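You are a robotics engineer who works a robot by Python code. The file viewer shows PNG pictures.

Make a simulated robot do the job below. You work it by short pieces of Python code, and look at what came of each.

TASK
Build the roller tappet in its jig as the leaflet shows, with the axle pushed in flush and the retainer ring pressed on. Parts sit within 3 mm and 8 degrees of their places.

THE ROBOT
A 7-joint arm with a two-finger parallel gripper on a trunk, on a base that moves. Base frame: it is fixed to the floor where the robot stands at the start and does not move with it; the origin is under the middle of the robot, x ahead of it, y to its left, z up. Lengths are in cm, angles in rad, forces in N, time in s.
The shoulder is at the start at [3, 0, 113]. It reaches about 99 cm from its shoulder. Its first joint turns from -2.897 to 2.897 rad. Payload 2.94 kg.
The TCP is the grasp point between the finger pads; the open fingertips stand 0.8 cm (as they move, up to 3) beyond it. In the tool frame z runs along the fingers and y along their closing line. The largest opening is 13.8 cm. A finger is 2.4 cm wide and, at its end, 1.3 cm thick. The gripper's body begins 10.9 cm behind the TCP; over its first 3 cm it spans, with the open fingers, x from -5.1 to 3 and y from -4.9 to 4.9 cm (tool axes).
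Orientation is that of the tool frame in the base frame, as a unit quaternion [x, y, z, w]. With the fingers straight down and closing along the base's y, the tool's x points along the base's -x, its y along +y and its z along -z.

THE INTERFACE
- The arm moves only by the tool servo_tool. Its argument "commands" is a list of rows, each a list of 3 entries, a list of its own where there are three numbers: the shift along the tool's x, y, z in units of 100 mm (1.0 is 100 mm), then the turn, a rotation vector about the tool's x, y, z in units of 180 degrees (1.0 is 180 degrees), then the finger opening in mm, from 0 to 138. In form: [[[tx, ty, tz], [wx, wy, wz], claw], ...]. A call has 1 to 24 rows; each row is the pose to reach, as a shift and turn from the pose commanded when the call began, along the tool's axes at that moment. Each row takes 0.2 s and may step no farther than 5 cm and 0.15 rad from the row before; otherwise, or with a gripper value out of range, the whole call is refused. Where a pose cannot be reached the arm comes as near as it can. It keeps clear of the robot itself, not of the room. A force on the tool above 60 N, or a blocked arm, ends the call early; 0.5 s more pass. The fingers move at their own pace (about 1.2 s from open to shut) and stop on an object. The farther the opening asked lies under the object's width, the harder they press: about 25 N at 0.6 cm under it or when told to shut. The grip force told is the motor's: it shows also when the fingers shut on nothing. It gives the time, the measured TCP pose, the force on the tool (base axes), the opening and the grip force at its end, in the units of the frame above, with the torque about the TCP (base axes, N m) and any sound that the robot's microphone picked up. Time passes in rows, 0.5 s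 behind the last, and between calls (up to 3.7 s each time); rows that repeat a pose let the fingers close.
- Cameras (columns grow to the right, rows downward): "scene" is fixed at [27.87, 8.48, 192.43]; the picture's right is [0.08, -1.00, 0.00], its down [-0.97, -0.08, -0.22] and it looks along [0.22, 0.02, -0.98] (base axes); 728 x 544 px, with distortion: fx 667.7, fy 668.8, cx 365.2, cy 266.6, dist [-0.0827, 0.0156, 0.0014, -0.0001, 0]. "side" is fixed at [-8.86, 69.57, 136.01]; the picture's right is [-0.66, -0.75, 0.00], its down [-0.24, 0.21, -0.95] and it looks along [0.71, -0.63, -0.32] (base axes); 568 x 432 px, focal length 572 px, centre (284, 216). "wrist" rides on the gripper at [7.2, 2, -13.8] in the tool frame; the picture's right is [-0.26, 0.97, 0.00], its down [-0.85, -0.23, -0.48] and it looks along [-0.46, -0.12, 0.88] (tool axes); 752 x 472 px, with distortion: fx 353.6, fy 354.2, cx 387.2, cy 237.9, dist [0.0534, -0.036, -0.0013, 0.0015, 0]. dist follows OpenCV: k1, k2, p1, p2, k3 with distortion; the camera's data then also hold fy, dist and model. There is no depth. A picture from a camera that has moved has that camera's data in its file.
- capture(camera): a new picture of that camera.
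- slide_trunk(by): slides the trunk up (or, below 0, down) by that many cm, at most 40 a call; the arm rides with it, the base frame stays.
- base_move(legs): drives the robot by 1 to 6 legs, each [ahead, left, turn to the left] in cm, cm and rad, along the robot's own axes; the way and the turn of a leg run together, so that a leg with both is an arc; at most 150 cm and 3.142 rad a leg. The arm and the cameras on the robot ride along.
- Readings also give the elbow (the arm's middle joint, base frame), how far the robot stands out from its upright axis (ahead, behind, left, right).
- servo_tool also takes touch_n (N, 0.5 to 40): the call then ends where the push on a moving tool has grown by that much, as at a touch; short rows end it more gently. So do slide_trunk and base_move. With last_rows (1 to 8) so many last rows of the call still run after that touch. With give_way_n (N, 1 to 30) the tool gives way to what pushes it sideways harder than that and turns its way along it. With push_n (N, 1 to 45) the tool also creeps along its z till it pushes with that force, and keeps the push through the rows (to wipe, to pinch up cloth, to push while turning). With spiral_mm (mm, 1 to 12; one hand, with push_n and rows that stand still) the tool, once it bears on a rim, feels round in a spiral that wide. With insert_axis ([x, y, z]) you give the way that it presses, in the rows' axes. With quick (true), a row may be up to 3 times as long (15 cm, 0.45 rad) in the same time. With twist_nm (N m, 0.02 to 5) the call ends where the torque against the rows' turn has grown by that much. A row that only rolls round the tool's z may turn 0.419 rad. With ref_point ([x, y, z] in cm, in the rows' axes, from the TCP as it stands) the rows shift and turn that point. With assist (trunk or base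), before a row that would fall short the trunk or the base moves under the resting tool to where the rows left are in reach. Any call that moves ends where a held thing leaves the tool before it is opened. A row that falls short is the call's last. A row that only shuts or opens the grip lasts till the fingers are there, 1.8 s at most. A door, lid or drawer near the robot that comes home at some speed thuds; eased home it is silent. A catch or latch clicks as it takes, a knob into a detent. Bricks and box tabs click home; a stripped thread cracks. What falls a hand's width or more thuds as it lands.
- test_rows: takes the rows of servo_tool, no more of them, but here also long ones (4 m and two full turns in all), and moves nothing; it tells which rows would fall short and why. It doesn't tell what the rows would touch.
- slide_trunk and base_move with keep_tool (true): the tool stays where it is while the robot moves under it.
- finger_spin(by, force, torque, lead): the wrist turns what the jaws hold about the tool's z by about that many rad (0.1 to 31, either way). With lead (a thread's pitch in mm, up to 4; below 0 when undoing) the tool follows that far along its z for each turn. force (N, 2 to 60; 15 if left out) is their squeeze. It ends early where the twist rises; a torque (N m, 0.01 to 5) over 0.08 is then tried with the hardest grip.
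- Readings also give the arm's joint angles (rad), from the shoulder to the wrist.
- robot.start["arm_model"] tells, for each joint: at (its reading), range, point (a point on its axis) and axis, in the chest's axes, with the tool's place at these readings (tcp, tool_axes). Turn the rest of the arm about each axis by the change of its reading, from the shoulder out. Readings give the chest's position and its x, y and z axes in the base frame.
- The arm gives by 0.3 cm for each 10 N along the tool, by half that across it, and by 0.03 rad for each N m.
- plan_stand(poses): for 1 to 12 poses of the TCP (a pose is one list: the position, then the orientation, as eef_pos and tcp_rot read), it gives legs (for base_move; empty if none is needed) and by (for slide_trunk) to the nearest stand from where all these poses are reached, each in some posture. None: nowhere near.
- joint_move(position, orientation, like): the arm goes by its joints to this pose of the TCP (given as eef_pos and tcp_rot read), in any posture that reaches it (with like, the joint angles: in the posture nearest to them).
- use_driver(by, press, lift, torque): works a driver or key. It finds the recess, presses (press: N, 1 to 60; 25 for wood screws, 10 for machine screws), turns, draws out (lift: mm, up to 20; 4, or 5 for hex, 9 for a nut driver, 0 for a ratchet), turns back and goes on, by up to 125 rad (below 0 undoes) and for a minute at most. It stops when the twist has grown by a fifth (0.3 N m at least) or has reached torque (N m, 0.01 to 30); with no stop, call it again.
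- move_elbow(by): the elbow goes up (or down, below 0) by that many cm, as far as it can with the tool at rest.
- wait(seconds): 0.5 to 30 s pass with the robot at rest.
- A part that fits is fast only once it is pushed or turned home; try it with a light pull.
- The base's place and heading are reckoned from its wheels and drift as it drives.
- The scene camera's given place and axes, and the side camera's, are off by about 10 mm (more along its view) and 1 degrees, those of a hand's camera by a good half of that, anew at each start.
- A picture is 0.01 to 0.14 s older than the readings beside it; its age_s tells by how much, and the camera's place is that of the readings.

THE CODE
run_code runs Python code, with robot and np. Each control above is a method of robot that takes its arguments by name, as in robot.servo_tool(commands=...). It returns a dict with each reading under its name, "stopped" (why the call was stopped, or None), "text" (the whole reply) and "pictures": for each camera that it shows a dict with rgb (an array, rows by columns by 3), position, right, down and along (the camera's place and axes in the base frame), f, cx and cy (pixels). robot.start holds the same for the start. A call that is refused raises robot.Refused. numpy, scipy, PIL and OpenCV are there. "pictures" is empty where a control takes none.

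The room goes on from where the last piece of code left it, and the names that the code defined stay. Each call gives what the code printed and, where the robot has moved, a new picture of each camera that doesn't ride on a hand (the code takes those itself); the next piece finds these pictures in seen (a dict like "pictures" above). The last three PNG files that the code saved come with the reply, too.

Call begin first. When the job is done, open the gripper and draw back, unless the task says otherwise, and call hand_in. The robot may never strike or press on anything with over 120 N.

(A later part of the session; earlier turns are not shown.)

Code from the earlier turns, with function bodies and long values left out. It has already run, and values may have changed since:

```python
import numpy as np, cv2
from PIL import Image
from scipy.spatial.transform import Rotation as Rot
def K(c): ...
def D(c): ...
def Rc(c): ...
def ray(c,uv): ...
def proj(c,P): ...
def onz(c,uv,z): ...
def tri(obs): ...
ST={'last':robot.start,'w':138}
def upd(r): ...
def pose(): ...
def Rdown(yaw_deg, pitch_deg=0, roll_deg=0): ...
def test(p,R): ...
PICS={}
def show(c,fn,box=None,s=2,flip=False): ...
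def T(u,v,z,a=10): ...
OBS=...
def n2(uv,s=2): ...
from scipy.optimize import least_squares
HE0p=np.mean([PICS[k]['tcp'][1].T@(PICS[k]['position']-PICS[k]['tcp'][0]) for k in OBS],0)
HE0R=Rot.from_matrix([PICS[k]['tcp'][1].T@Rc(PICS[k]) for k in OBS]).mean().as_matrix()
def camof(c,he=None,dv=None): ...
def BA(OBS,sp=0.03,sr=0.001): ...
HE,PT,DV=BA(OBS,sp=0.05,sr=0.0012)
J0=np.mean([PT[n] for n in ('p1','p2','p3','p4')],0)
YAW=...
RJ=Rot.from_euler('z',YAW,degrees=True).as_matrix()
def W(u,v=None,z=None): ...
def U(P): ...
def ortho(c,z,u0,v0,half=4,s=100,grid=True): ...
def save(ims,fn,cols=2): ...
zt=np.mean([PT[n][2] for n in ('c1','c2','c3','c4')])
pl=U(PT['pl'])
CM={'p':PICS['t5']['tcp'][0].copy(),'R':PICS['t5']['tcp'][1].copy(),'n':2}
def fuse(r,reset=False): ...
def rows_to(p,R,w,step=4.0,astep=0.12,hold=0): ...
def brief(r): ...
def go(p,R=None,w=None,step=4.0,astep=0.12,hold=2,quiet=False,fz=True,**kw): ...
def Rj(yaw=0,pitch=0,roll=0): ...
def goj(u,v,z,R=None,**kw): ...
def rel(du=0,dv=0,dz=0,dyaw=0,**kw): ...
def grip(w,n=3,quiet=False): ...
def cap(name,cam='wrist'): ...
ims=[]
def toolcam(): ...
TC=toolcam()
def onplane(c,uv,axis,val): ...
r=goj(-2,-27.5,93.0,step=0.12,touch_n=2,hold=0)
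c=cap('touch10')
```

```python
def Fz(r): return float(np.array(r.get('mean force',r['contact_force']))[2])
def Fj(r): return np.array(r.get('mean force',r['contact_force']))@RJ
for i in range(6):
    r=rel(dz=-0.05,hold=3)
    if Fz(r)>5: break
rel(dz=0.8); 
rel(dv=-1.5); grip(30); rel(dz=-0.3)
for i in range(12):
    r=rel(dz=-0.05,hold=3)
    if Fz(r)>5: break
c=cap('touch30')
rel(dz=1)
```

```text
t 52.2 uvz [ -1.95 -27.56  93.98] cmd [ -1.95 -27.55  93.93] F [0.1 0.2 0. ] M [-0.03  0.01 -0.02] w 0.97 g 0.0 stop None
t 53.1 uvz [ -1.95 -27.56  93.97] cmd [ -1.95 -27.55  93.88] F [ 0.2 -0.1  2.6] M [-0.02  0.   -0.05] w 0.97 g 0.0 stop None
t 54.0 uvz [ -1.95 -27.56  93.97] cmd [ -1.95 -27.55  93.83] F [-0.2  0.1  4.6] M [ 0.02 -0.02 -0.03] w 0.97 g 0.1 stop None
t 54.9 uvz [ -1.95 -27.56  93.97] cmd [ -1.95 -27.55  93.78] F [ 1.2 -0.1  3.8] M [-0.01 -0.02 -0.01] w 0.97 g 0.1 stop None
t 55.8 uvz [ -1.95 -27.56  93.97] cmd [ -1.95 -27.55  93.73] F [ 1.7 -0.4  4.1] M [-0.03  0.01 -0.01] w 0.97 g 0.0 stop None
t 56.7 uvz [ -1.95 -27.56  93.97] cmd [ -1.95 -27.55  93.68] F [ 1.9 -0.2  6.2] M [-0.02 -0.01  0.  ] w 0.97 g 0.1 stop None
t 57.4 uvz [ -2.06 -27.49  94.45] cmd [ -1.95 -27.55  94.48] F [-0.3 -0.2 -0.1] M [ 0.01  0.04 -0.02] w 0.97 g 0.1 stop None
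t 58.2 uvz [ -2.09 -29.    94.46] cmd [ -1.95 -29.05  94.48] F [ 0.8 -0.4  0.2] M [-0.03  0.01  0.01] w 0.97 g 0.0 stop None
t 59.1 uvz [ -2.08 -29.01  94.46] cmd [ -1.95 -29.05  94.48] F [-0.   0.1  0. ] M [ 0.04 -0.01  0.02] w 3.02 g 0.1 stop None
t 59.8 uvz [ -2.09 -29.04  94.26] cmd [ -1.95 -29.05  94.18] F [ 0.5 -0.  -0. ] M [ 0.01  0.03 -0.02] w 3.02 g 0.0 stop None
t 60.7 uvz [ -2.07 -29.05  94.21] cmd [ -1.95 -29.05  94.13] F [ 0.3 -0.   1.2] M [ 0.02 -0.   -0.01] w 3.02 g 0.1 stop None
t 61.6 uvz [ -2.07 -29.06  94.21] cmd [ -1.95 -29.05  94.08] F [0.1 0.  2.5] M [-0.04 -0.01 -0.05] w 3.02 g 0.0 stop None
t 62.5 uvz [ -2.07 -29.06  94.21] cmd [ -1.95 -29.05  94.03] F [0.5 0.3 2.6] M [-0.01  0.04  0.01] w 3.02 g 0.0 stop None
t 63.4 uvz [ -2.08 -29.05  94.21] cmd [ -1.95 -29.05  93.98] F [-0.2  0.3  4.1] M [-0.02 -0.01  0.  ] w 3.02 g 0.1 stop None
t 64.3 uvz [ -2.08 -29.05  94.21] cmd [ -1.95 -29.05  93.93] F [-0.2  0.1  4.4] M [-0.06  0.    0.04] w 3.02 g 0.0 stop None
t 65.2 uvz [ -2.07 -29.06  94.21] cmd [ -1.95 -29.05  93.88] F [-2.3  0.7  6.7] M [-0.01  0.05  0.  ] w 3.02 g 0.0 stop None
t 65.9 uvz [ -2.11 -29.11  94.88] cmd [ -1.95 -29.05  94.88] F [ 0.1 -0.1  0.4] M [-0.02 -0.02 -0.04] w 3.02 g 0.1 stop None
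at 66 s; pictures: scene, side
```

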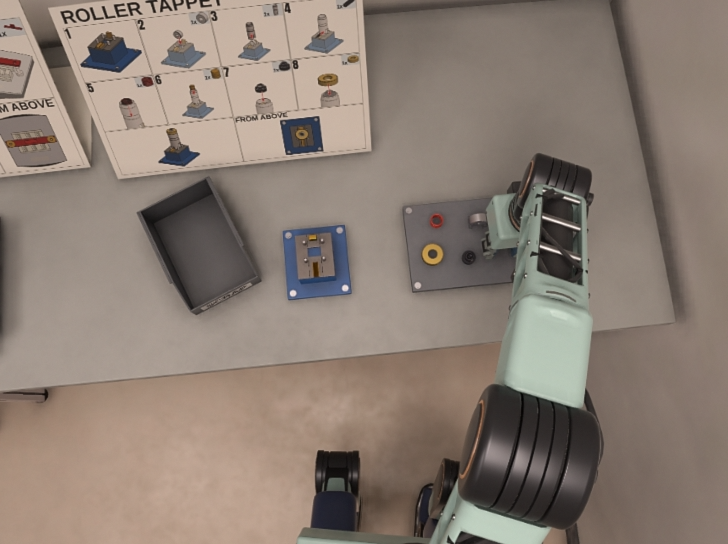

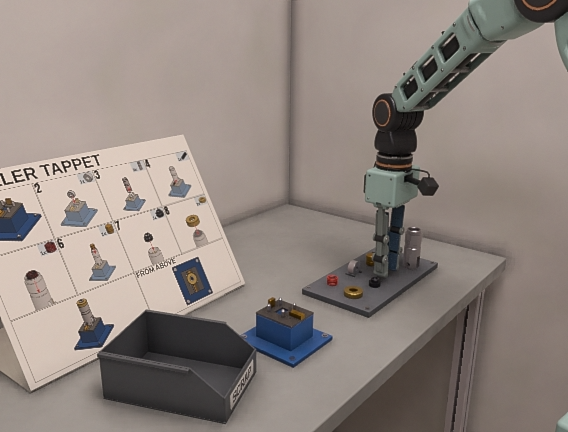

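```python
rel(dz=9)
from scipy.ndimage import map_coordinates, gaussian_filter
MP=dict(tu0=-6.72,tu1=6.72,tv0=-41.2,tv1=-14.75,tz=91.15, bu0=-5.92,bu1=4.7,bv0=-4.7,bv1=4.7,bz=90.8, ju0=-3.97,ju1=2.75,jv0=-2.76,jv1=2.76,jz=95.06, wr=0.46,wdz=0.05, pu=0.70,pv=0.96)
for n in 'ABCDEFGH': MP[n+'u'],MP[n+'v']=U(PT[n])[:2]
def model(M):
    pts=[];tan=[];tag=[];hh=[]
    def seg(a,b,t,h,ds=0.2):
        a=np.array(a,float);b=np.array(b,float); n=NS.setdefault((t,len(set(tag))),int(np.linalg.norm(b-a)/ds))
        for s in np.linspace(0.04,0.96,n): pts.append(a+(b-a)*s);tan.append((b-a)/np.linalg.norm(b-a));tag.append(t);hh.append(h)
    def rect(u0,u1,v0,v1,z,t,h,ds):
        c=[(u0,v0,z),(u1,v0,z),(u1,v1,z),(u0,v1,z)]
        for i in range(4): seg(c[i],c[(i+1)%4],t+str(i),h,ds)
    rect(M['tu0'],M['tu1'],M['tv0'],M['tv1'],M['tz'],'t',1.2,0.4)
    rect(M['bu0'],M['bu1'],M['bv0'],M['bv1'],M['bz'],'b',0.8,0.3)
    rect(M['ju0'],M['ju1'],M['jv0'],M['jv1'],M['jz'],'j',0.25,0.2)
    for n in 'ABCDEFGH':
        z=(M['bz'] if n in 'ABCD' else M['tz'])+M['wdz']
        for a in np.arange(16)*np.pi/8:
            pts.append([M[n+'u']+M['wr']*np.cos(a),M[n+'v']+M['wr']*np.sin(a),z]);tan.append([-np.sin(a),np.cos(a),0]);tag.append(n);hh.append(0)
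    return np.array(pts),np.array(tan),np.array(tag),np.array(hh)
NS={}
def findedges(c,P,Tn,rng=3.,thr=4.,flt=None):
    if 'blur' not in c: c['blur']=gaussian_filter(c['rgb'].astype(np.float32),(0.6,0.6,0))
    q=proj(c,P); t=proj(c,P+0.02*Tn)-q; t/=np.linalg.norm(t,axis=1)[:,None]; n=np.c_[-t[:,1],t[:,0]]
    ss=np.arange(-rng-0.5,rng+0.51,0.25)
    prof=0
    for o in (-1,0,1):
        X=q[:,None]+n[:,None]*ss[None,:,None]+o*t[:,None]
        prof=prof+np.stack([map_coordinates(c['blur'][...,k],[X[...,1],X[...,0]],order=1,mode='nearest') for k in range(3)],-1)/3
    g=np.linalg.norm(prof[:,4:]-prof[:,:-4],axis=2)/np.sqrt(3); s2=ss[2:-2]
    i=g.argmax(1); ok=(i>0)&(i<len(s2)-1)&(g.max(1)>thr)
    wgt=np.clip(g-0.6*g.max(1)[:,None],0,None)*(np.abs(s2[None]-s2[i][:,None])<1.3)
    s=(wgt*s2).sum(1)/(wgt.sum(1)+1e-9)
    H,Wd=c['rgb'].shape[:2]
    ok&=(q[:,0]>5)&(q[:,0]<Wd-5)&(q[:,1]>5)&(q[:,1]<H-5)&(((P-c['position'])@c['along'])>3)
    ql=(P-c['position'])@Rc(c); ok&=(np.hypot(ql[:,0],ql[:,1])<1.4*ql[:,2])
    return q+n*s[:,None],n,ok
def fingermask(w):
    m=np.zeros((472,752),np.uint8); h=w/2; zt=3.0 if w<7 else 0.8
    for sg in(-1,1):
        for (y0,y1,z0,z1,x) in ((h,h+1.45,zt-3,zt+.05,1.3),(h,h+2.2,zt-9,zt-2.2,1.6),(min(h,1.),h+2.4,-10.5,zt-7,1.6)):
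            q=proj(TC,[[a,sg*b,z] for a in(-x,x) for b in(y0,y1) for z in(z0,z1)])
            cv2.fillConvexPoly(m,cv2.convexHull(np.clip(q,-2000,2000).astype(np.int32)),1)
    return cv2.dilate(m,np.ones((5,5),np.uint8))
def usable(c,cc,P,Tn,hh):
    out=np.cross(Tn,[0,0,1.]); vis=np.einsum('ij,ij->i',out,cc['position']-P)>0
    q=proj(cc,P); q2=proj(cc,P-np.c_[0*hh,0*hh,hh]); t=proj(cc,P+0.02*Tn)-q; t/=np.linalg.norm(t,axis=1)[:,None]
    wid=np.abs((q2-q)[:,0]*t[:,1]-(q2-q)[:,1]*t[:,0])
    ok=(~vis)|(hh==0)|(wid>5)
    m=fingermask(c.get('w',13.8)); qi=np.clip(np.nan_to_num(q),0,[751,471]).astype(int)
    return ok&(m[qi[:,1],qi[:,0]]==0)
def detect(c,cc,rng):
    p,t,tag,hh=model(MP); P=W(p);Tn=t@RJ.T
    e,n,ok=findedges(cc,P,Tn,rng); ok&=usable(c,cc,P,Tn,hh)
    return e,n,ok
keys=list(MP); vs=list(OBS)+['touch10','touch30','f10']
for k in vs: DV.setdefault(k,np.zeros(6)); PICS[k]['cal']=camof(PICS[k],HE,DV[k])
for rng in (3,2,1.5):
    det={k:detect(PICS[k],PICS[k]['cal'],rng) for k in vs}
    def f(x):
        M=dict(zip(keys,x[:len(keys)])); he=x[len(keys):len(keys)+6]; dv=x[len(keys)+6:].reshape(-1,6); P=W(model(M)[0]); res=[]
        for i,k in enumerate(vs):
            e,n,ok=det[k]; res.append(((proj(camof(PICS[k],he,dv[i]),P[ok])-e[ok])*n[ok]).sum(1)/0.4)
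        res.append((dv/np.array([.05]*3+[.0012]*3)).ravel()*2); res.append((he-HE)/np.array([.02]*3+[.001]*3)*2)
        return np.concatenate(res)
    s=least_squares(f,np.r_[[MP[k] for k in keys],HE,np.ravel([DV[k] for k in vs])],loss='soft_l1',x_scale=np.r_[[.1]*len(keys),([.1]*3+[.002]*3)*(len(vs)+1)],max_nfev=12)
    MP=dict(zip(keys,s.x[:len(keys)])); HEn=s.x[len(keys):len(keys)+6]
    for i,k in enumerate(vs): DV[k]=s.x[len(keys)+6:].reshape(-1,6)[i]; PICS[k]['cal']=camof(PICS[k],HEn,DV[k])
    print(rng,np.median(np.abs(s.fun))*.4,HEn)
print({k:round(v,3) for k,v in MP.items()})
for k in vs: print(k,DV[k][:3],DV[k][3:]*1000,det[k][2].sum())
```

```text
t 67.1 uvz [ -2.05 -28.95 103.88] cmd [ -1.95 -29.05 103.88] F [-0.4  0.2  0.8] M [ 0.01 -0.02  0.  ] w 3.02 g 0.1 stop None
3 0.17912098713549648 [ 0.184 -0.635  0.378 -0.009 -0.008  0.002]
2 0.12386825907227234 [ 0.184 -0.621  0.389 -0.009 -0.007  0.002]
1.5 0.12059701714600035 [ 0.184 -0.619  0.389 -0.008 -0.007  0.002]
{'tu0': np.float64(-7.043), 'tu1': np.float64(6.968), 'tv0': np.float64(-41.493), 'tv1': np.float64(-14.497), 'tz': np.float64(91.102), 'bu0': np.float64(-6.242), 'bu1': np.float64(4.602), 'bv0': np.float64(-4.579), 'bv1': np.float64(4.621), 'bz': np.float64(90.742), 'ju0': np.float64(-4.012), 'ju1': np.float64(2.718), 'jv0': np.float64(-2.765), 'jv1': np.float64(2.778), 'jz': np.float64(95.03), 'wr': np.float64(0.498), 'wdz': np.float64(0.162), 'pu': np.float64(0.461), 'pv': np.float64(1.292), 'Au': np.float64(-5.336), 'Av': np.float64(-4.086), 'Bu': np.float64(-5.335), 'Bv': np.float64(4.099), 'Cu': np.float64(4.049), 'Cv': np.float64(-4.087), 'Du': np.float64(4.049), 'Dv': np.float64(4.101), 'Eu': np.float64(-6.139), 'Ev': np.float64(-15.38), 'Fu': np.float64(6.081), 'Fv': np.float64(-15.371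), 'Gu': np.float64(-6.134), 'Gv': np.float64(-40.608), 'Hu': np.float64(6.087), 'Hv': np.float64(-40.631)}
j0 [-0.036  0.024 -0.093] [-0.34   0.651 -1.049] 240
j1 [ 0.004  0.01  -0.008] [ 0.602 -0.089  0.878] 259
j2 [-0.031 -0.004 -0.013] [ 0.171  0.044 -0.113] 210
j3 [ 0.02  -0.033 -0.03 ] [ 0.026 -0.141 -0.023] 293
j4 [ 0.025 -0.007 -0.031] [-0.26  -0.     0.034] 347
t0 [ 0.038 -0.02  -0.032] [-0.206 -0.111  0.759] 184
t1 [ 0.014  0.006 -0.001] [ 0.242 -0.546  0.583] 130
t2 [ 0.058 -0.041  0.02 ] [-0.147 -0.022 -1.236] 133
t3 [-0.054 -0.029  0.173] [-2.653 -0.127 -1.281] 150
t4 [-0.015 -0.001  0.117] [ 2.483  0.367 -3.003] 128
t5 [0.038 0.041 0.104] [ 0.021 -0.237  0.718] 126
touch10 [-0.031  0.02   0.017] [-0.244  0.082  0.185] 141
touch30 [0.003 0.002 0.046] [-0.875 -0.103  0.401] 122
f10 [-0.044  0.024 -0.053] [0.123 0.027 0.069] 173
at 67 s; pictures: scene, side
```

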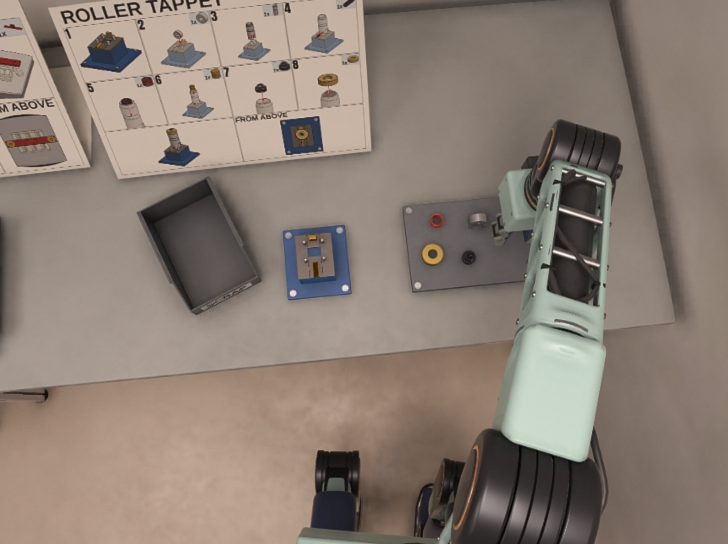

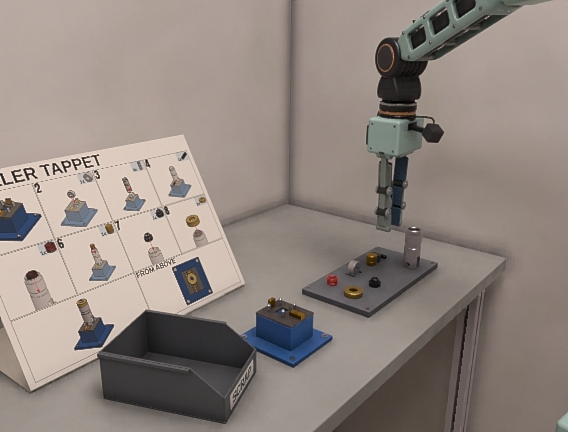

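```python
MP.update(bu1=4.95,bv0=-4.99,bv1=5.0); MP.pop('pu');MP.pop('pv'); keys=list(MP)
for rng in (2.5,1.5,1.5):
    det={k:detect(PICS[k],PICS[k]['cal'],rng) for k in vs}
    s=least_squares(f,np.r_[[MP[k] for k in keys],HEn,np.ravel([DV[k] for k in vs])],loss='soft_l1',x_scale=np.r_[[.1]*len(keys),([.1]*3+[.002]*3)*(len(vs)+1)],max_nfev=12)
    MP=dict(zip(keys,map(float,s.x[:len(keys)]))); HEn=s.x[len(keys):len(keys)+6]
    for i,k in enumerate(vs): DV[k]=s.x[len(keys)+6:].reshape(-1,6)[i]; PICS[k]['cal']=camof(PICS[k],HEn,DV[k])
    print(rng,np.median(np.abs(s.fun))*.4,HEn)
print({k:round(v,3) for k,v in MP.items()})
for k in vs: print(k,DV[k][:3],DV[k][3:]*1000,det[k][2].sum())
HE=HEn; TC=toolcam()
for n in ('p1','p2','p3','p4','pl','ring','body'):
    P,res=tri([(PICS[k]['cal'],n2(OBS[k][n])) for k in OBS if n in OBS[k]]); PT[n]=P; print(n,U(P),np.abs(res).max())
def overlay(c,curves=(),box=None,s=2,pts=None,gam=0.75):
    a=c['rgb']; box=box or (0,0,a.shape[1],a.shape[0])
    im=cv2.resize(a[box[1]:box[3],box[0]:box[2]],None,fx=s,fy=s,interpolation=cv2.INTER_CUBIC)
    im=np.ascontiguousarray((255*(im/255.)**gam).astype(np.uint8))
    cols=[(0,255,0),(255,0,255),(0,255,255),(255,255,0),(255,80,0)]
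    for i,cv in enumerate(curves):
        for q in (proj(c,cv)-box[:2]+0.5)*s-0.5:
            if np.all(np.abs(q)<5000): cv2.circle(im,(int(round(q[0])),int(round(q[1]))),1,cols[i%5],-1)
    return im
P=W(model(MP)[0])
Image.fromarray(overlay(PICS['j0']['cal'],[P[det['j0'][2]],P[~det['j0'][2]]])).save('a.png')
Image.fromarray(overlay(PICS['t3']['cal'],[P[det['t3'][2]],P[~det['t3'][2]]])).save('b.png')
```

```text
2.5 0.11541192564849485 [ 0.188 -0.637  0.39  -0.009 -0.008  0.002]
1.5 0.11195122611352 [ 0.189 -0.642  0.391 -0.009 -0.008  0.002]
1.5 0.11299673482655187 [ 0.19  -0.642  0.391 -0.009 -0.008  0.002]
{'tu0': -7.069, 'tu1': 6.966, 'tv0': -41.472, 'tv1': -14.513, 'tz': 91.11, 'bu0': -6.251, 'bu1': 4.92, 'bv0': -4.978, 'bv1': 4.985, 'bz': 90.754, 'ju0': -4.021, 'ju1': 2.701, 'jv0': -2.772, 'jv1': 2.764, 'jz': 95.076, 'wr': 0.497, 'wdz': 0.16, 'Au': -5.342, 'Av': -4.1, 'Bu': -5.342, 'Bv': 4.094, 'Cu': 4.045, 'Cv': -4.1, 'Du': 4.046, 'Dv': 4.091, 'Eu': -6.138, 'Ev': -15.397, 'Fu': 6.077, 'Fv': -15.383, 'Gu': -6.132, 'Gv': -40.592, 'Hu': 6.081, 'Hv': -40.618}
j0 [-0.045  0.017 -0.059] [ 0.196  0.543 -0.923] 300
j1 [-0.011  0.015  0.011] [-0.237 -0.247  0.753] 324
j2 [-0.051 -0.019  0.026] [ 0.525 -0.087 -0.129] 271
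j3 [ 0.02  -0.045 -0.021] [ 0.053 -0.136 -0.103] 383
j4 [ 0.013 -0.002 -0.032] [-0.59   0.204 -0.068] 436
t0 [ 0.041 -0.026 -0.044] [-0.107 -0.018  0.948] 233
t1 [-0.006  0.    -0.024] [ 0.19  -0.202  0.453] 128
t2 [ 0.061 -0.03  -0.003] [-0.303 -0.204 -1.223] 132
t3 [ 0.081 -0.057  0.056] [0.049 3.837 0.068] 168
t4 [-0.038  0.003  0.165] [ 4.654  0.447 -2.763] 126
t5 [0.022 0.104 0.15 ] [ 0.057 -0.194  0.474] 127
touch10 [-0.024  0.029  0.004] [-0.269  0.045  0.252] 140
touch30 [0.008 0.009 0.031] [-0.725 -0.067  0.446] 124
f10 [-0.041  0.025 -0.077] [ 0.189 -0.164  0.175] 216
p1 [-1.401 -1.374 96.012] 0.6
p2 [-1.412  1.369 96.071] 0.6
p3 [ 1.338 -1.365 95.991] 0.4
p4 [ 1.337  1.378 96.011] 0.3
pl [  2.869 -32.013  93.008] 2.2
ring [ -1.582 -18.192  92.069] 0.6
body [ -3.674 -36.205  98.881] 0.6
at 67 s; pictures: a.png, b.png
```

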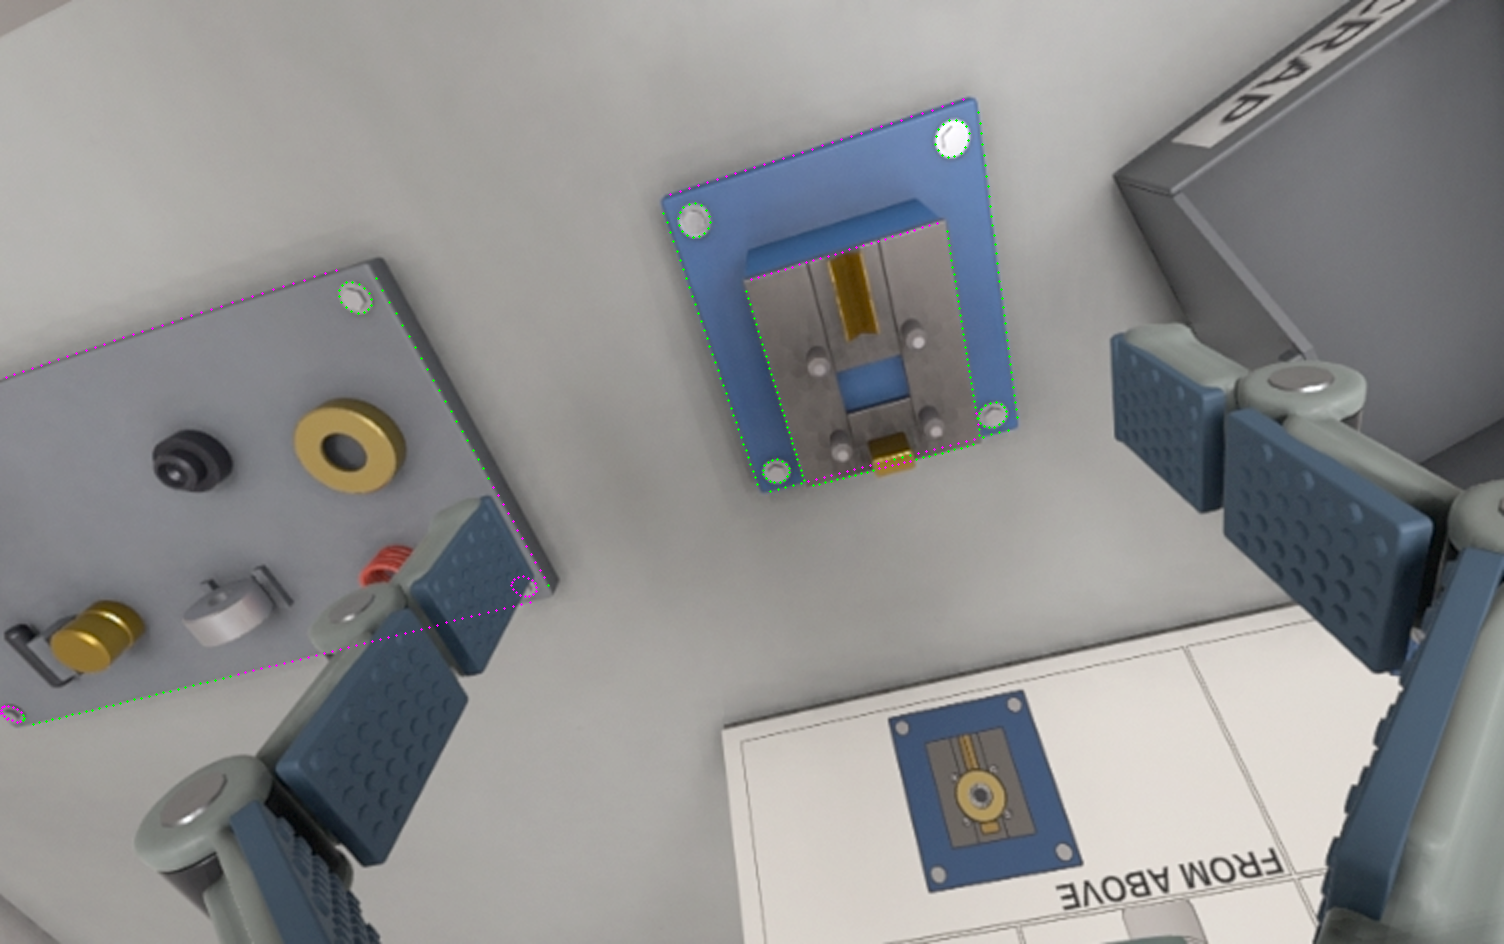

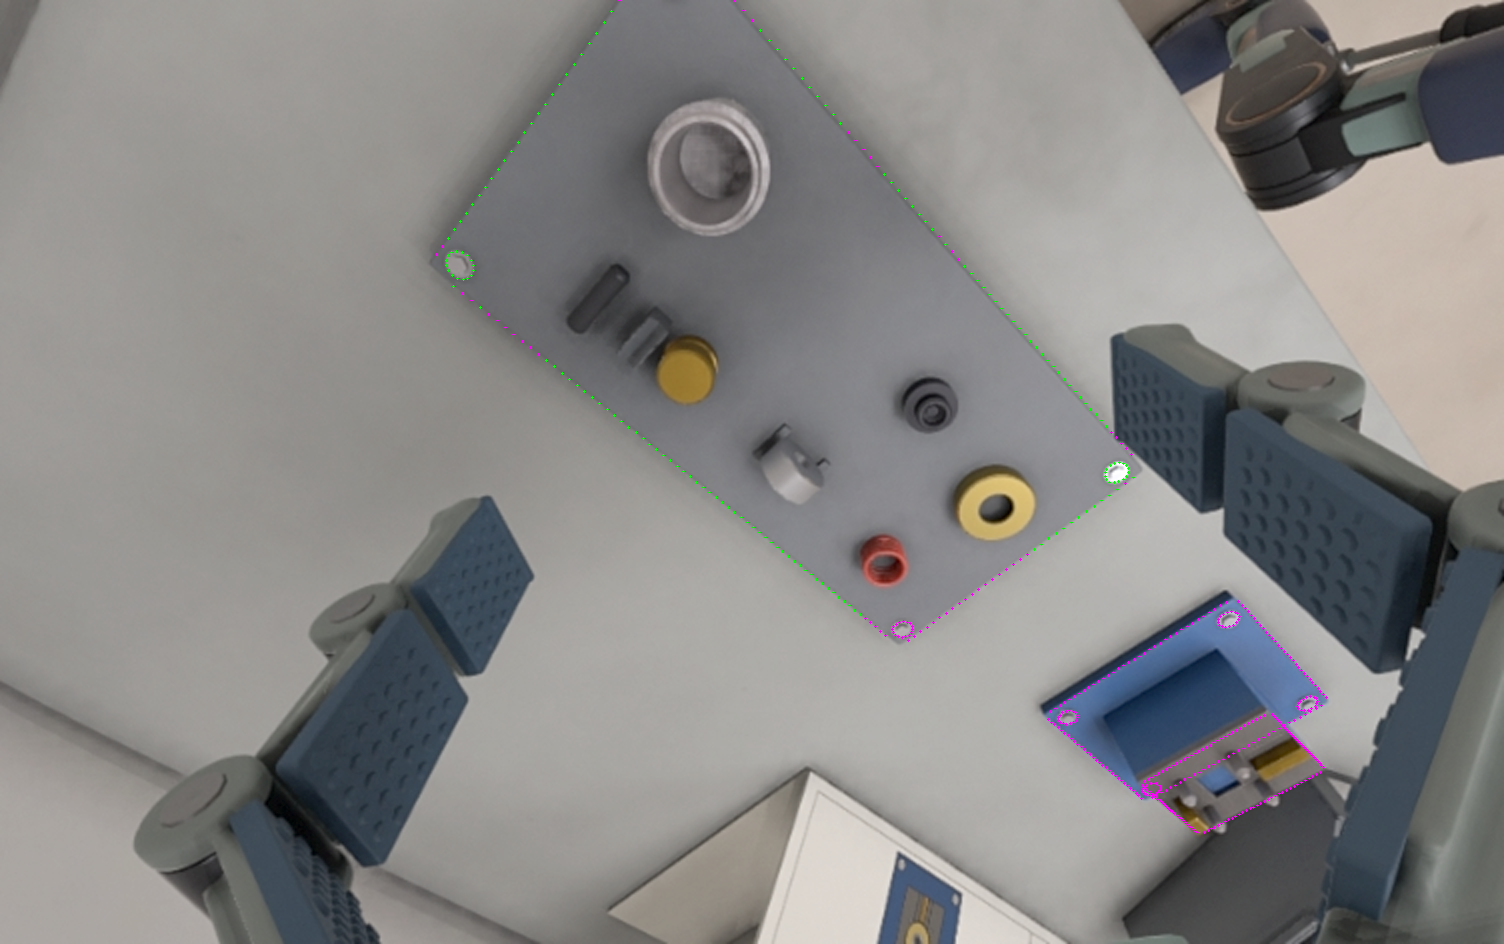

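```python
JC=np.array([-0.035,0.0])
def locate(c,verbose=True,only=None):
    dv=np.zeros(6); p,t,tag,hh=model(MP); P=W(p)
    sel=np.ones(len(P),bool) if only is None else np.array([g[0] in only for g in tag])
    for rng in (4,2.5,1.5):
        cc=camof(c,HE,dv); e,n,ok=detect(c,cc,rng); ok&=sel
        if ok.sum()<15: print('few edges',ok.sum()); break
        def f(x): return np.r_[((proj(camof(c,HE,x),P[ok])-e[ok])*n[ok]).sum(1)/0.4,x/np.array([.06]*3+[.0012]*3)*2]
        s=least_squares(f,dv,loss='cauchy' if rng<4 else 'soft_l1',x_scale=[.1]*3+[.002]*3); dv=s.x
    c['cal']=camof(c,HE,dv); p0,R0=c['tcp']; c['true']=(p0+dv[:3],Rot.from_rotvec(dv[3:]).as_matrix()@R0)
    if verbose:
        Rr=RJ.T@c['true'][1]
        print('seen TCP',U(c['true'][0]),'yaw %.2f'%np.degrees(np.arctan2(-Rr[0,1],Rr[1,1])),'zaxis',Rr[:,2],'| minus cmd',(c['true'][0]-c['cmd'][0])@RJ,'n',ok.sum(),'med %.2f'%(np.median(np.abs(s.fun[:-6]))*.4))
    return c
def look(name,sync=False,only=None):
    c=locate(cap(name),only=only)
    if sync: CM['p']=c['true'][0].copy(); CM['R']=Rot.from_matrix([CM['R'],c['true'][1]]).mean().as_matrix(); CM['n']=6
    return c
goj(3.2,-25.3,101,Rj(-90),w=40)
c=look('r0')
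show(c,'a.png')
save([ortho(PICS[k]['cal'],92.3,3.2,-25.3,2.5,140) for k in ('r0','t1','t0','t5')],'b.png')
```

```text
t 70.3 uvz [  3.18 -25.16 100.94] cmd [  3.19 -25.23 100.97] F [-0.1  0.1 -0.2] M [-0.03  0.02  0.  ] w 4.0 g 0.1 stop None
seen TCP [  3.169 -25.46  101.051] yaw -90.40 zaxis [ 0.006  0.013 -1.   ] | minus cmd [-0.02  -0.228  0.081] n 103 med 0.14
at 70 s; pictures: scene, side, a.png, b.png
```

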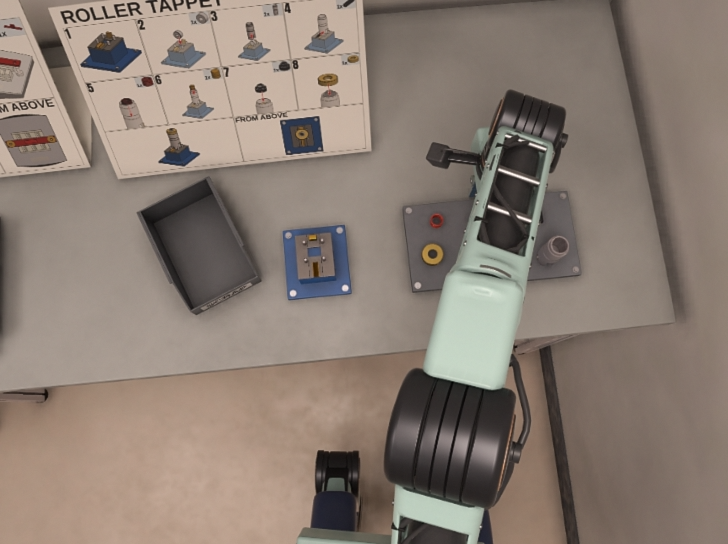

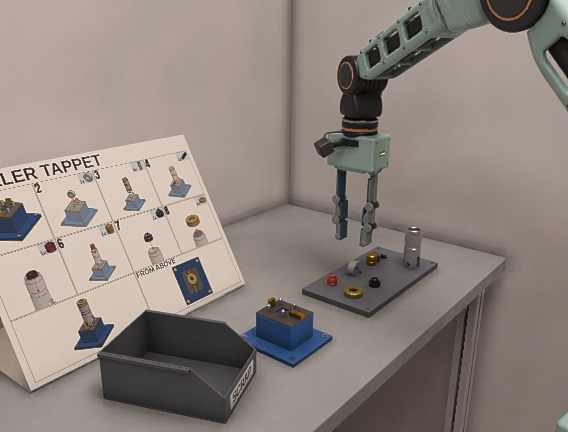

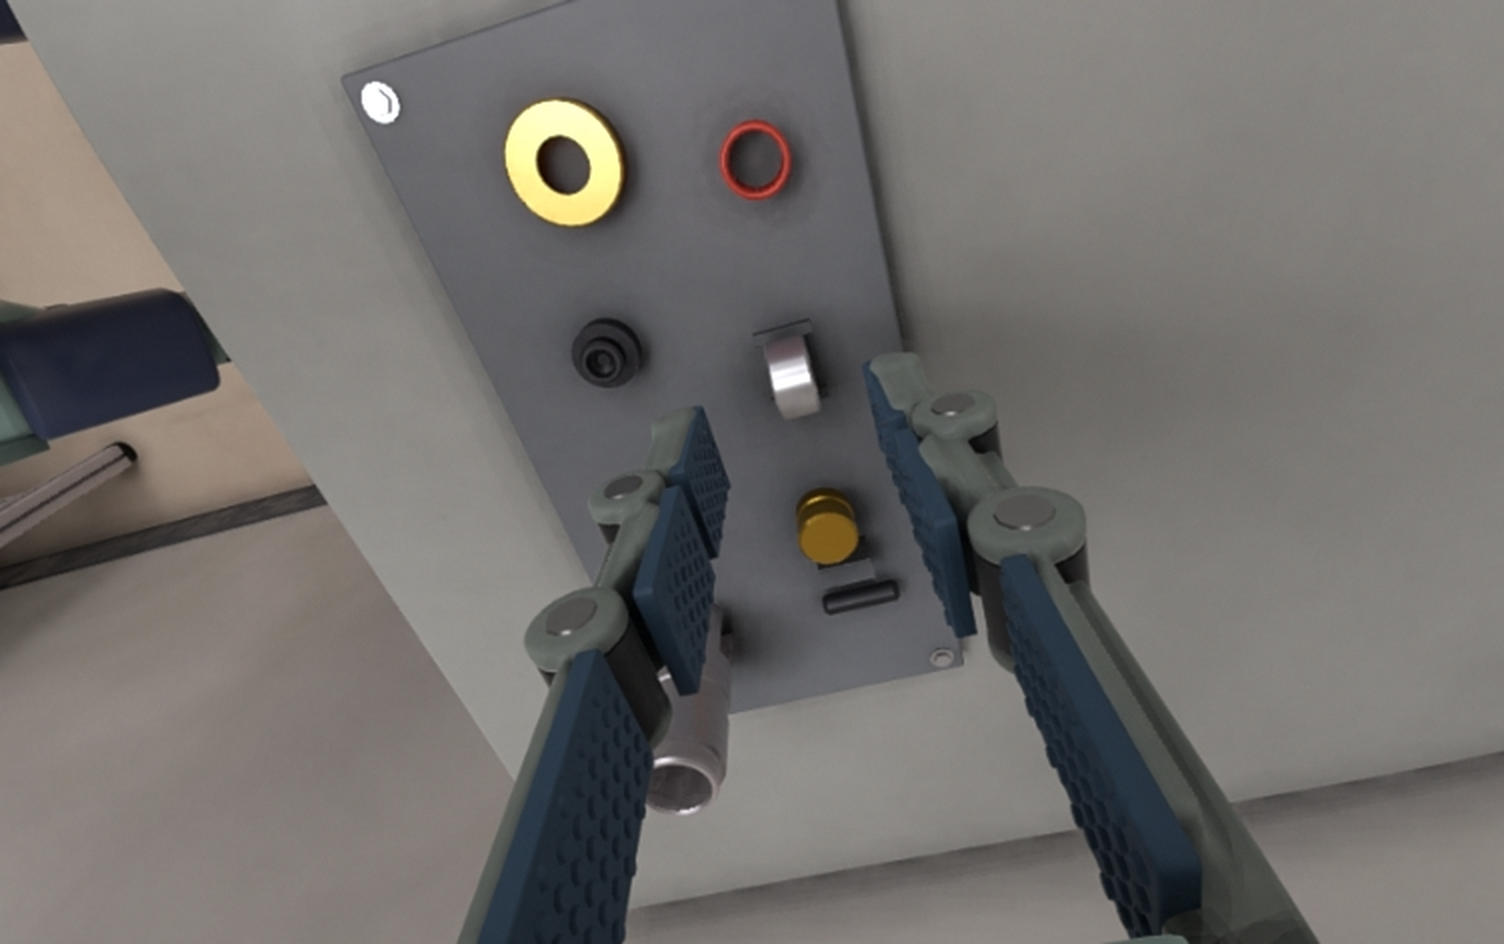

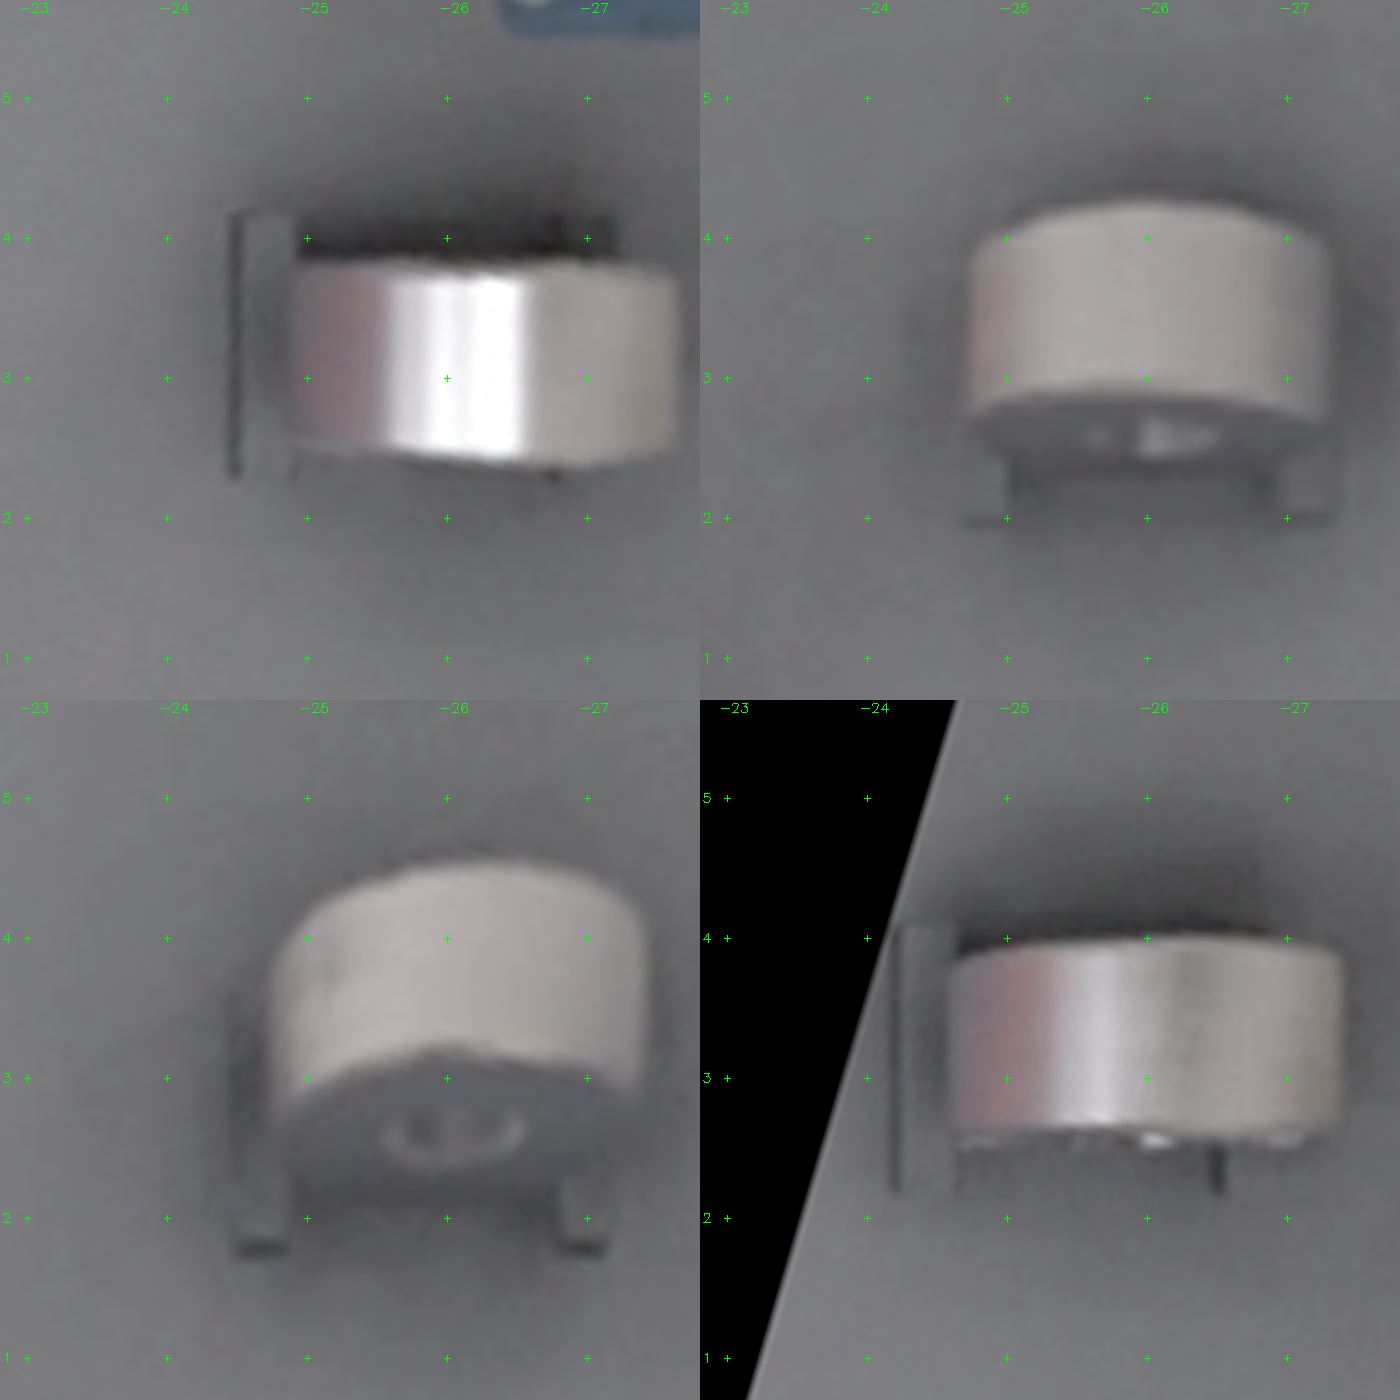

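```python
for k in ('tcp_r','tcp_c','cmd','true'): print(k,U(c[k][0]),(RJ.T@c[k][1])[:,2],(RJ.T@c[k][1])[:,1])
e,n,ok=detect(c,c['cal'],2.5); p,t,tag,hh=model(MP); P=W(p)
res=((proj(c['cal'],P)-e)*n).sum(1); res0=((proj(camof(c),P)-e)*n).sum(1)
for g in sorted(set(tag[ok])): m=ok&(tag==g); print(g,m.sum(),res[m].round(1),res0[m].mean().round(2))
Image.fromarray(overlay(c['cal'],[P[ok],P[~ok]],box=(150,0,550,400),s=3.5)).save('a.png')
```

```text
tcp_r [  3.178 -25.164 100.94 ] [ 0.004  0.001 -1.   ] [1.    0.002 0.004]
tcp_c [  3.081 -25.124 100.887] [ 0.005 -0.001 -1.   ] [1.    0.    0.005]
cmd [  3.189 -25.232 100.97 ] [ 0.002  0.001 -1.   ] [1.    0.001 0.002]
true [  3.169 -25.46  101.051] [ 0.006  0.013 -1.   ] [ 1.    -0.007  0.006]
E 16 [ 0.1  0.1  0.2  0.1 -0.  -0.4 -0.6 -0.6 -0.8 -1.  -0.9 -0.9 -0.6 -0.2 -0.1 -0. ] -0.27
t0 11 [-0.1  0.1  0.   0.  -0.1 -0.2 -0.1 -0.1 -0.2 -0.1 -0.2] 0.17
t1 25 [ 0.1  0.   0.2  0.2  0.3  0.3  0.1  0.1  0.2  0.3  0.2  0.2 -0.   0.   0.1  0.2  0.  -0.  -0.1  0.   0.1 -0.2 -0.3 -0.2 -0.2] 1.6
t2 12 [ 0.2  0.1  0.   2.2  2.  -0.1 -0.2 -0.2 -0.2 -0.4 -0.4 -0.4] -1.06
t3 37 [ 0.   0.   0.   0.1 -0.1 -0.  -0.2 -0.  -0.   0.1  0.2  0.2 -0.  -0.1 -0.  -0.   0.2  0.2  0.   0.2  0.1  0.3  0.2  0.1  0.2  0.3  0.1  0.   0.2
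  0.1  0.   0.2  0.1  0.1  0.2  0.   0.1] 0.05
at 70 s; pictures: a.png
```

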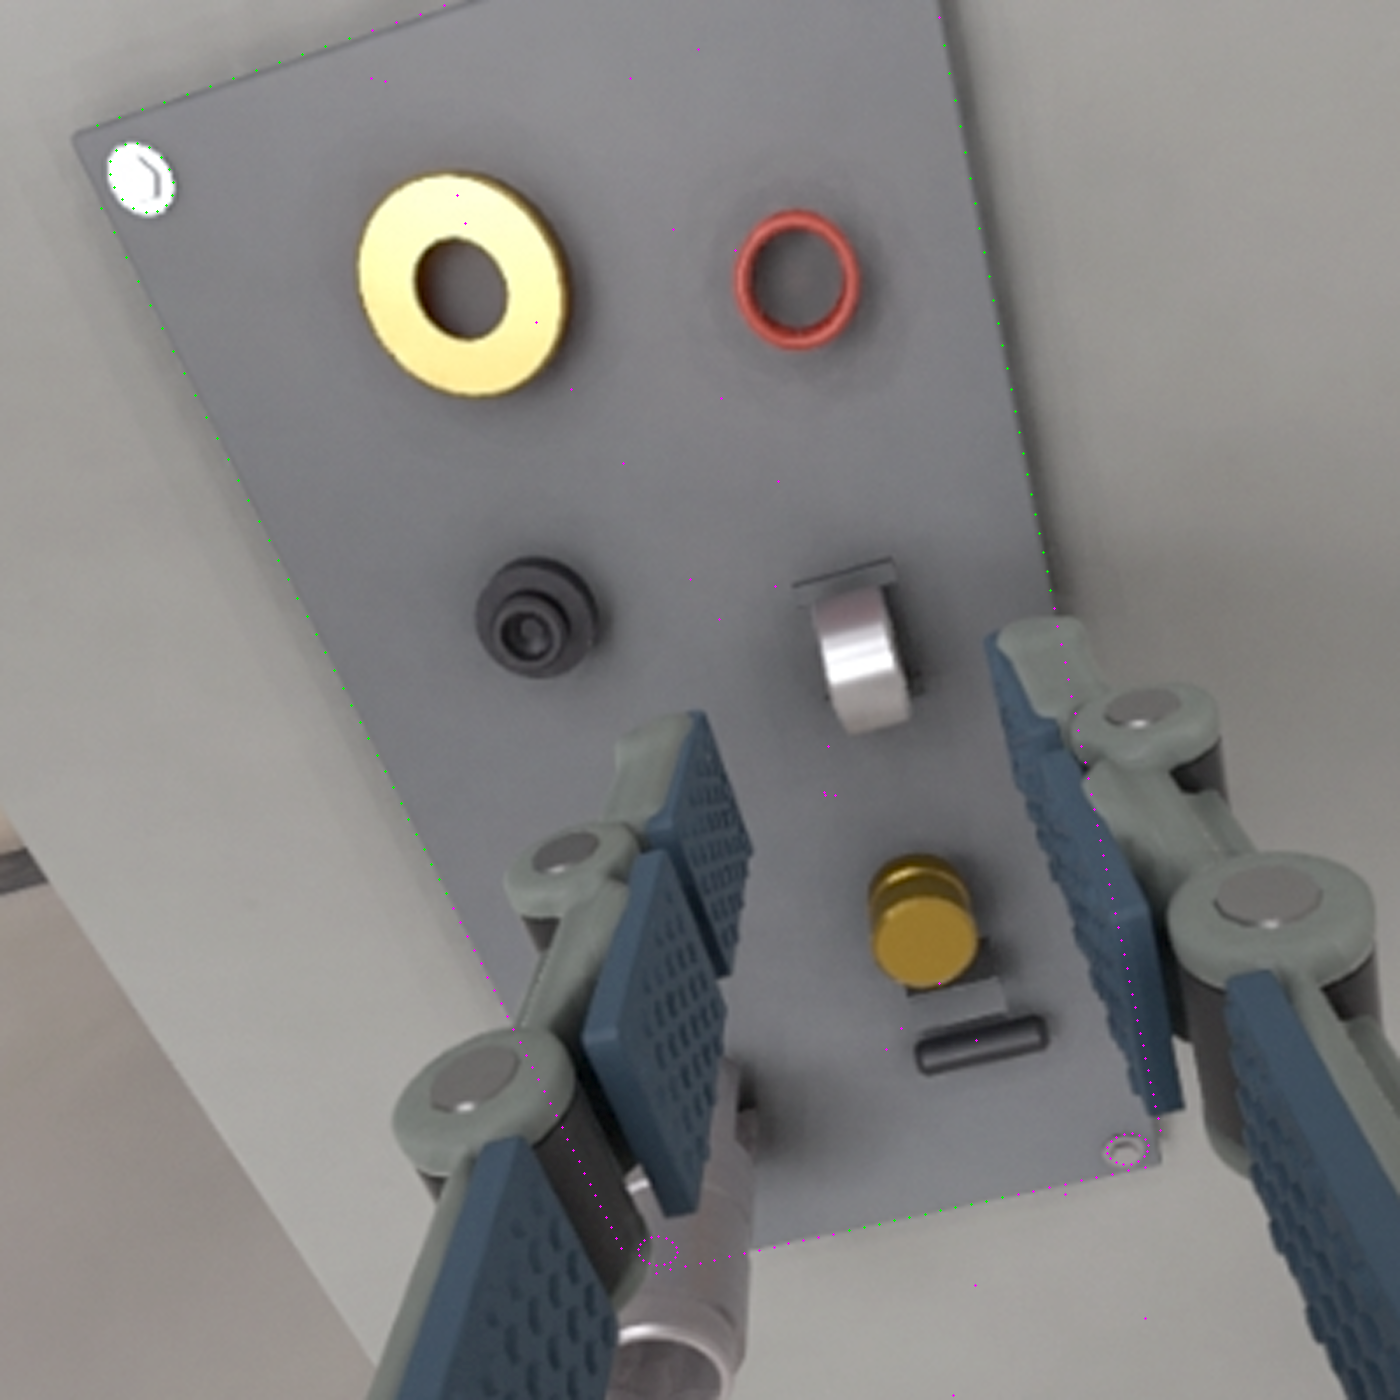

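```python
def locate(c,verbose=True,only=None,sr=0.001,sp=0.06):
    dv=np.zeros(6); p,t,tag,hh=model(MP); P=W(p)
    sel=np.ones(len(P),bool) if only is None else np.array([g[0] in only for g in tag])
    for rng in (4,2.5,2):
        cc=camof(c,HE,dv); e,n,ok=detect(c,cc,rng); ok&=sel
        if ok.sum()<15: print('few edges',ok.sum()); break
        cnt=np.array([(tag[ok]==g).sum() for g in tag[ok]]); wg=np.sqrt(np.where([len(g)==1 for g in tag[ok]],3.,1.5)/np.maximum(cnt,6))/0.3
        rw=np.ones(ok.sum())
        for it in range(3):
            def g(x): return ((proj(camof(c,HE,x),P[ok])-e[ok])*n[ok]).sum(1)
            s=least_squares(lambda x:np.r_[g(x)*wg*rw,x/np.array([sp]*3+[sr]*3)],dv,x_scale=[.1]*3+[.002]*3); dv=s.x
            res=g(dv); rw=1/np.sqrt(1+(res/0.7)**2)
    c['cal']=camof(c,HE,dv); p0,R0=c['tcp']; c['true']=(p0+dv[:3],Rot.from_rotvec(dv[3:]).as_matrix()@R0)
    if verbose:
        Rr=RJ.T@c['true'][1]
        print('seen TCP',U(c['true'][0]),'yaw %.2f'%np.degrees(np.arctan2(-Rr[0,1],Rr[1,1])),'zaxis',Rr[:,2],'| minus cmd',(c['true'][0]-c['cmd'][0])@RJ,'n',ok.sum(),'med %.2f'%(np.median(np.abs(res))),{str(g):round(float(np.median(res[tag[ok]==g])),1) for g in sorted(set(tag[ok])) if len(g)>1})
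    return c
locate(c)
for k in ['t0','t1','t2','t3','t4','t5','j0','j1','j2','j3','j4']:
    PICS[k].setdefault('cmd',PICS[k]['tcp']); locate(PICS[k])
def circ(cen,r,axis=(0,0,1),n=40,world=False):
    a=np.array(axis,float);a/=np.linalg.norm(a); e1=np.cross(a,[0.3,0.5,0.1]);e1/=np.linalg.norm(e1);e2=np.cross(a,e1)
    th=np.arange(n)*2*np.pi/n; q=np.array(cen,float)+r*(np.outer(np.cos(th),e1)+np.outer(np.sin(th),e2))
    return q if world else W(q)
def around(c,Pw,h=35):
    q=proj(c,Pw)[0]; x=int(np.clip(q[0]-h,0,c['rgb'].shape[1]-2*h));y=int(np.clip(q[1]-h,0,c['rgb'].shape[0]-2*h)); return (x,y,x+2*h,y+2*h)
def multi(names,curves,cen,fn,h=35,size=490,cols=3,gam=0.75):
    ims=[]
    for k in names:
        cc=PICS[k].get('cal',PICS[k]); im=overlay(cc,curves,around(cc,cen,h),size/(2*h),gam=gam); cv2.putText(im,k,(5,20),0,0.6,(255,255,0),1); ims.append(im)
    save(ims,fn,cols)
def roller(u,v,z,r=1.28,w=1.3): return [circ((u-w/2,v,z),r,(1,0,0)),circ((u+w/2,v,z),r,(1,0,0)),circ((u-w/2,v,z),0.45,(1,0,0),16)]
multi(['r0','t0','t1','t2','t4','f60'],roller(3.15,-26.0,92.4),W(3.15,-26,92.4),'a.png',h=28)
```

```text
seen TCP [  3.206 -25.222 100.948] yaw -89.92 zaxis [ 0.004  0.001 -1.   ] | minus cmd [ 0.016  0.01  -0.022] n 104 med 0.58 {'t0': -0.3, 't1': 0.7, 't2': -0.4, 't3': 0.7}
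seen TCP [ -1.314 -21.743 103.893] yaw -0.35 zaxis [ 0.002  0.005 -1.   ] | minus cmd [ 0.032 -0.025 -0.036] n 235 med 0.15 {'b0': 0.3, 'b1': -0.1, 'j1': -0.0, 't0': -0.1, 't1': -0.0, 't2': -0.3}
seen TCP [ -3.326 -26.174 106.061] yaw 13.81 zaxis [-0.414 -0.105 -0.904] | minus cmd [-0.002  0.002 -0.036] n 134 med 0.21 {'b3': 0.1, 't0': -0.5, 't1': 1.2, 't2': -0.2, 't3': 0.1}
seen TCP [ -1.553 -32.636 103.99 ] yaw -0.63 zaxis [ 0.007  0.003 -1.   ] | minus cmd [ 0.057 -0.041 -0.002] n 130 med 0.10 {'t0': 0.5, 't1': -0.1, 't2': -0.0}
seen TCP [ -1.219 -30.741 105.034] yaw 59.60 zaxis [ 0.001 -0.003 -1.   ] | minus cmd [ 0.014 -0.038  0.067] n 165 med 0.23 {'t0': 0.5, 't1': -0.2, 't2': 0.0, 't3': -0.1}
seen TCP [ -0.628 -28.596 105.087] yaw -60.96 zaxis [-0.003 -0.002 -1.   ] | minus cmd [-0.034  0.002  0.042] n 129 med 0.41 {'t0': -0.3, 't1': 0.9, 't3': 0.3}
seen TCP [  0.161 -28.895 105.144] yaw -90.84 zaxis [-0.007 -0.339 -0.941] | minus cmd [0.035 0.027 0.074] n 126 med 0.27 {'t0': -0.0, 't1': 0.7, 't3': 0.3}
seen TCP [ -0.891  -2.29  101.149] yaw -0.84 zaxis [ 0.003 -0.002 -1.   ] | minus cmd [-0.052  0.037 -0.05 ] n 301 med 0.16 {'b0': 0.0, 'b1': 0.0, 'b2': 0.1, 'j0': -0.3, 'j1': 0.1, 'j2': -0.2, 't1': -0.4, 't2': 0.2}
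seen TCP [ -2.968  -1.783 102.058] yaw 14.09 zaxis [-0.415 -0.11  -0.903] | minus cmd [-0.002  0.016  0.006] n 326 med 0.12 {'b0': -0.1, 'b1': -0.0, 'b2': -0.1, 'b3': 0.2, 'j0': 0.2, 'j1': -0.1, 'j2': 0.2, 't1': 0.1, 't2': 0.1, 't3': 0.1}
seen TCP [ -0.79   -2.23  102.924] yaw 59.75 zaxis [-0.001  0.007 -1.   ] | minus cmd [-0.051 -0.006  0.028] n 268 med 0.08 {'b1': 0.0, 'b2': 0.1, 'b3': -0.1, 'j1': -0.1, 'j2': -0.0, 't1': -0.1, 't2': -0.0}
seen TCP [ -0.901  -2.422 102.961] yaw -61.16 zaxis [ 0.002  0.002 -1.   ] | minus cmd [ 0.015 -0.045 -0.021] n 390 med 0.10 {'b0': -0.0, 'b1': -0.0, 'b2': -0.1, 'b3': 0.1, 'j0': 0.1, 'j1': 0.1, 'j3': 0.1, 't1': 0.0, 't2': -0.0, 't3': 0.1}
seen TCP [ -1.225  -4.158 109.877] yaw -0.63 zaxis [-0.176 -0.001 -0.984] | minus cmd [ 0.009 -0.038 -0.045] n 430 med 0.15 {'b0': -0.2, 'b1': -0.1, 'b2': -0.0, 'b3': -0.1, 'j0': -0.0, 'j1': -0.1, 'j2': 0.2, 't0': 0.8, 't1': -0.1, 't3': -0.2}
at 70 s; pictures: a.png
```

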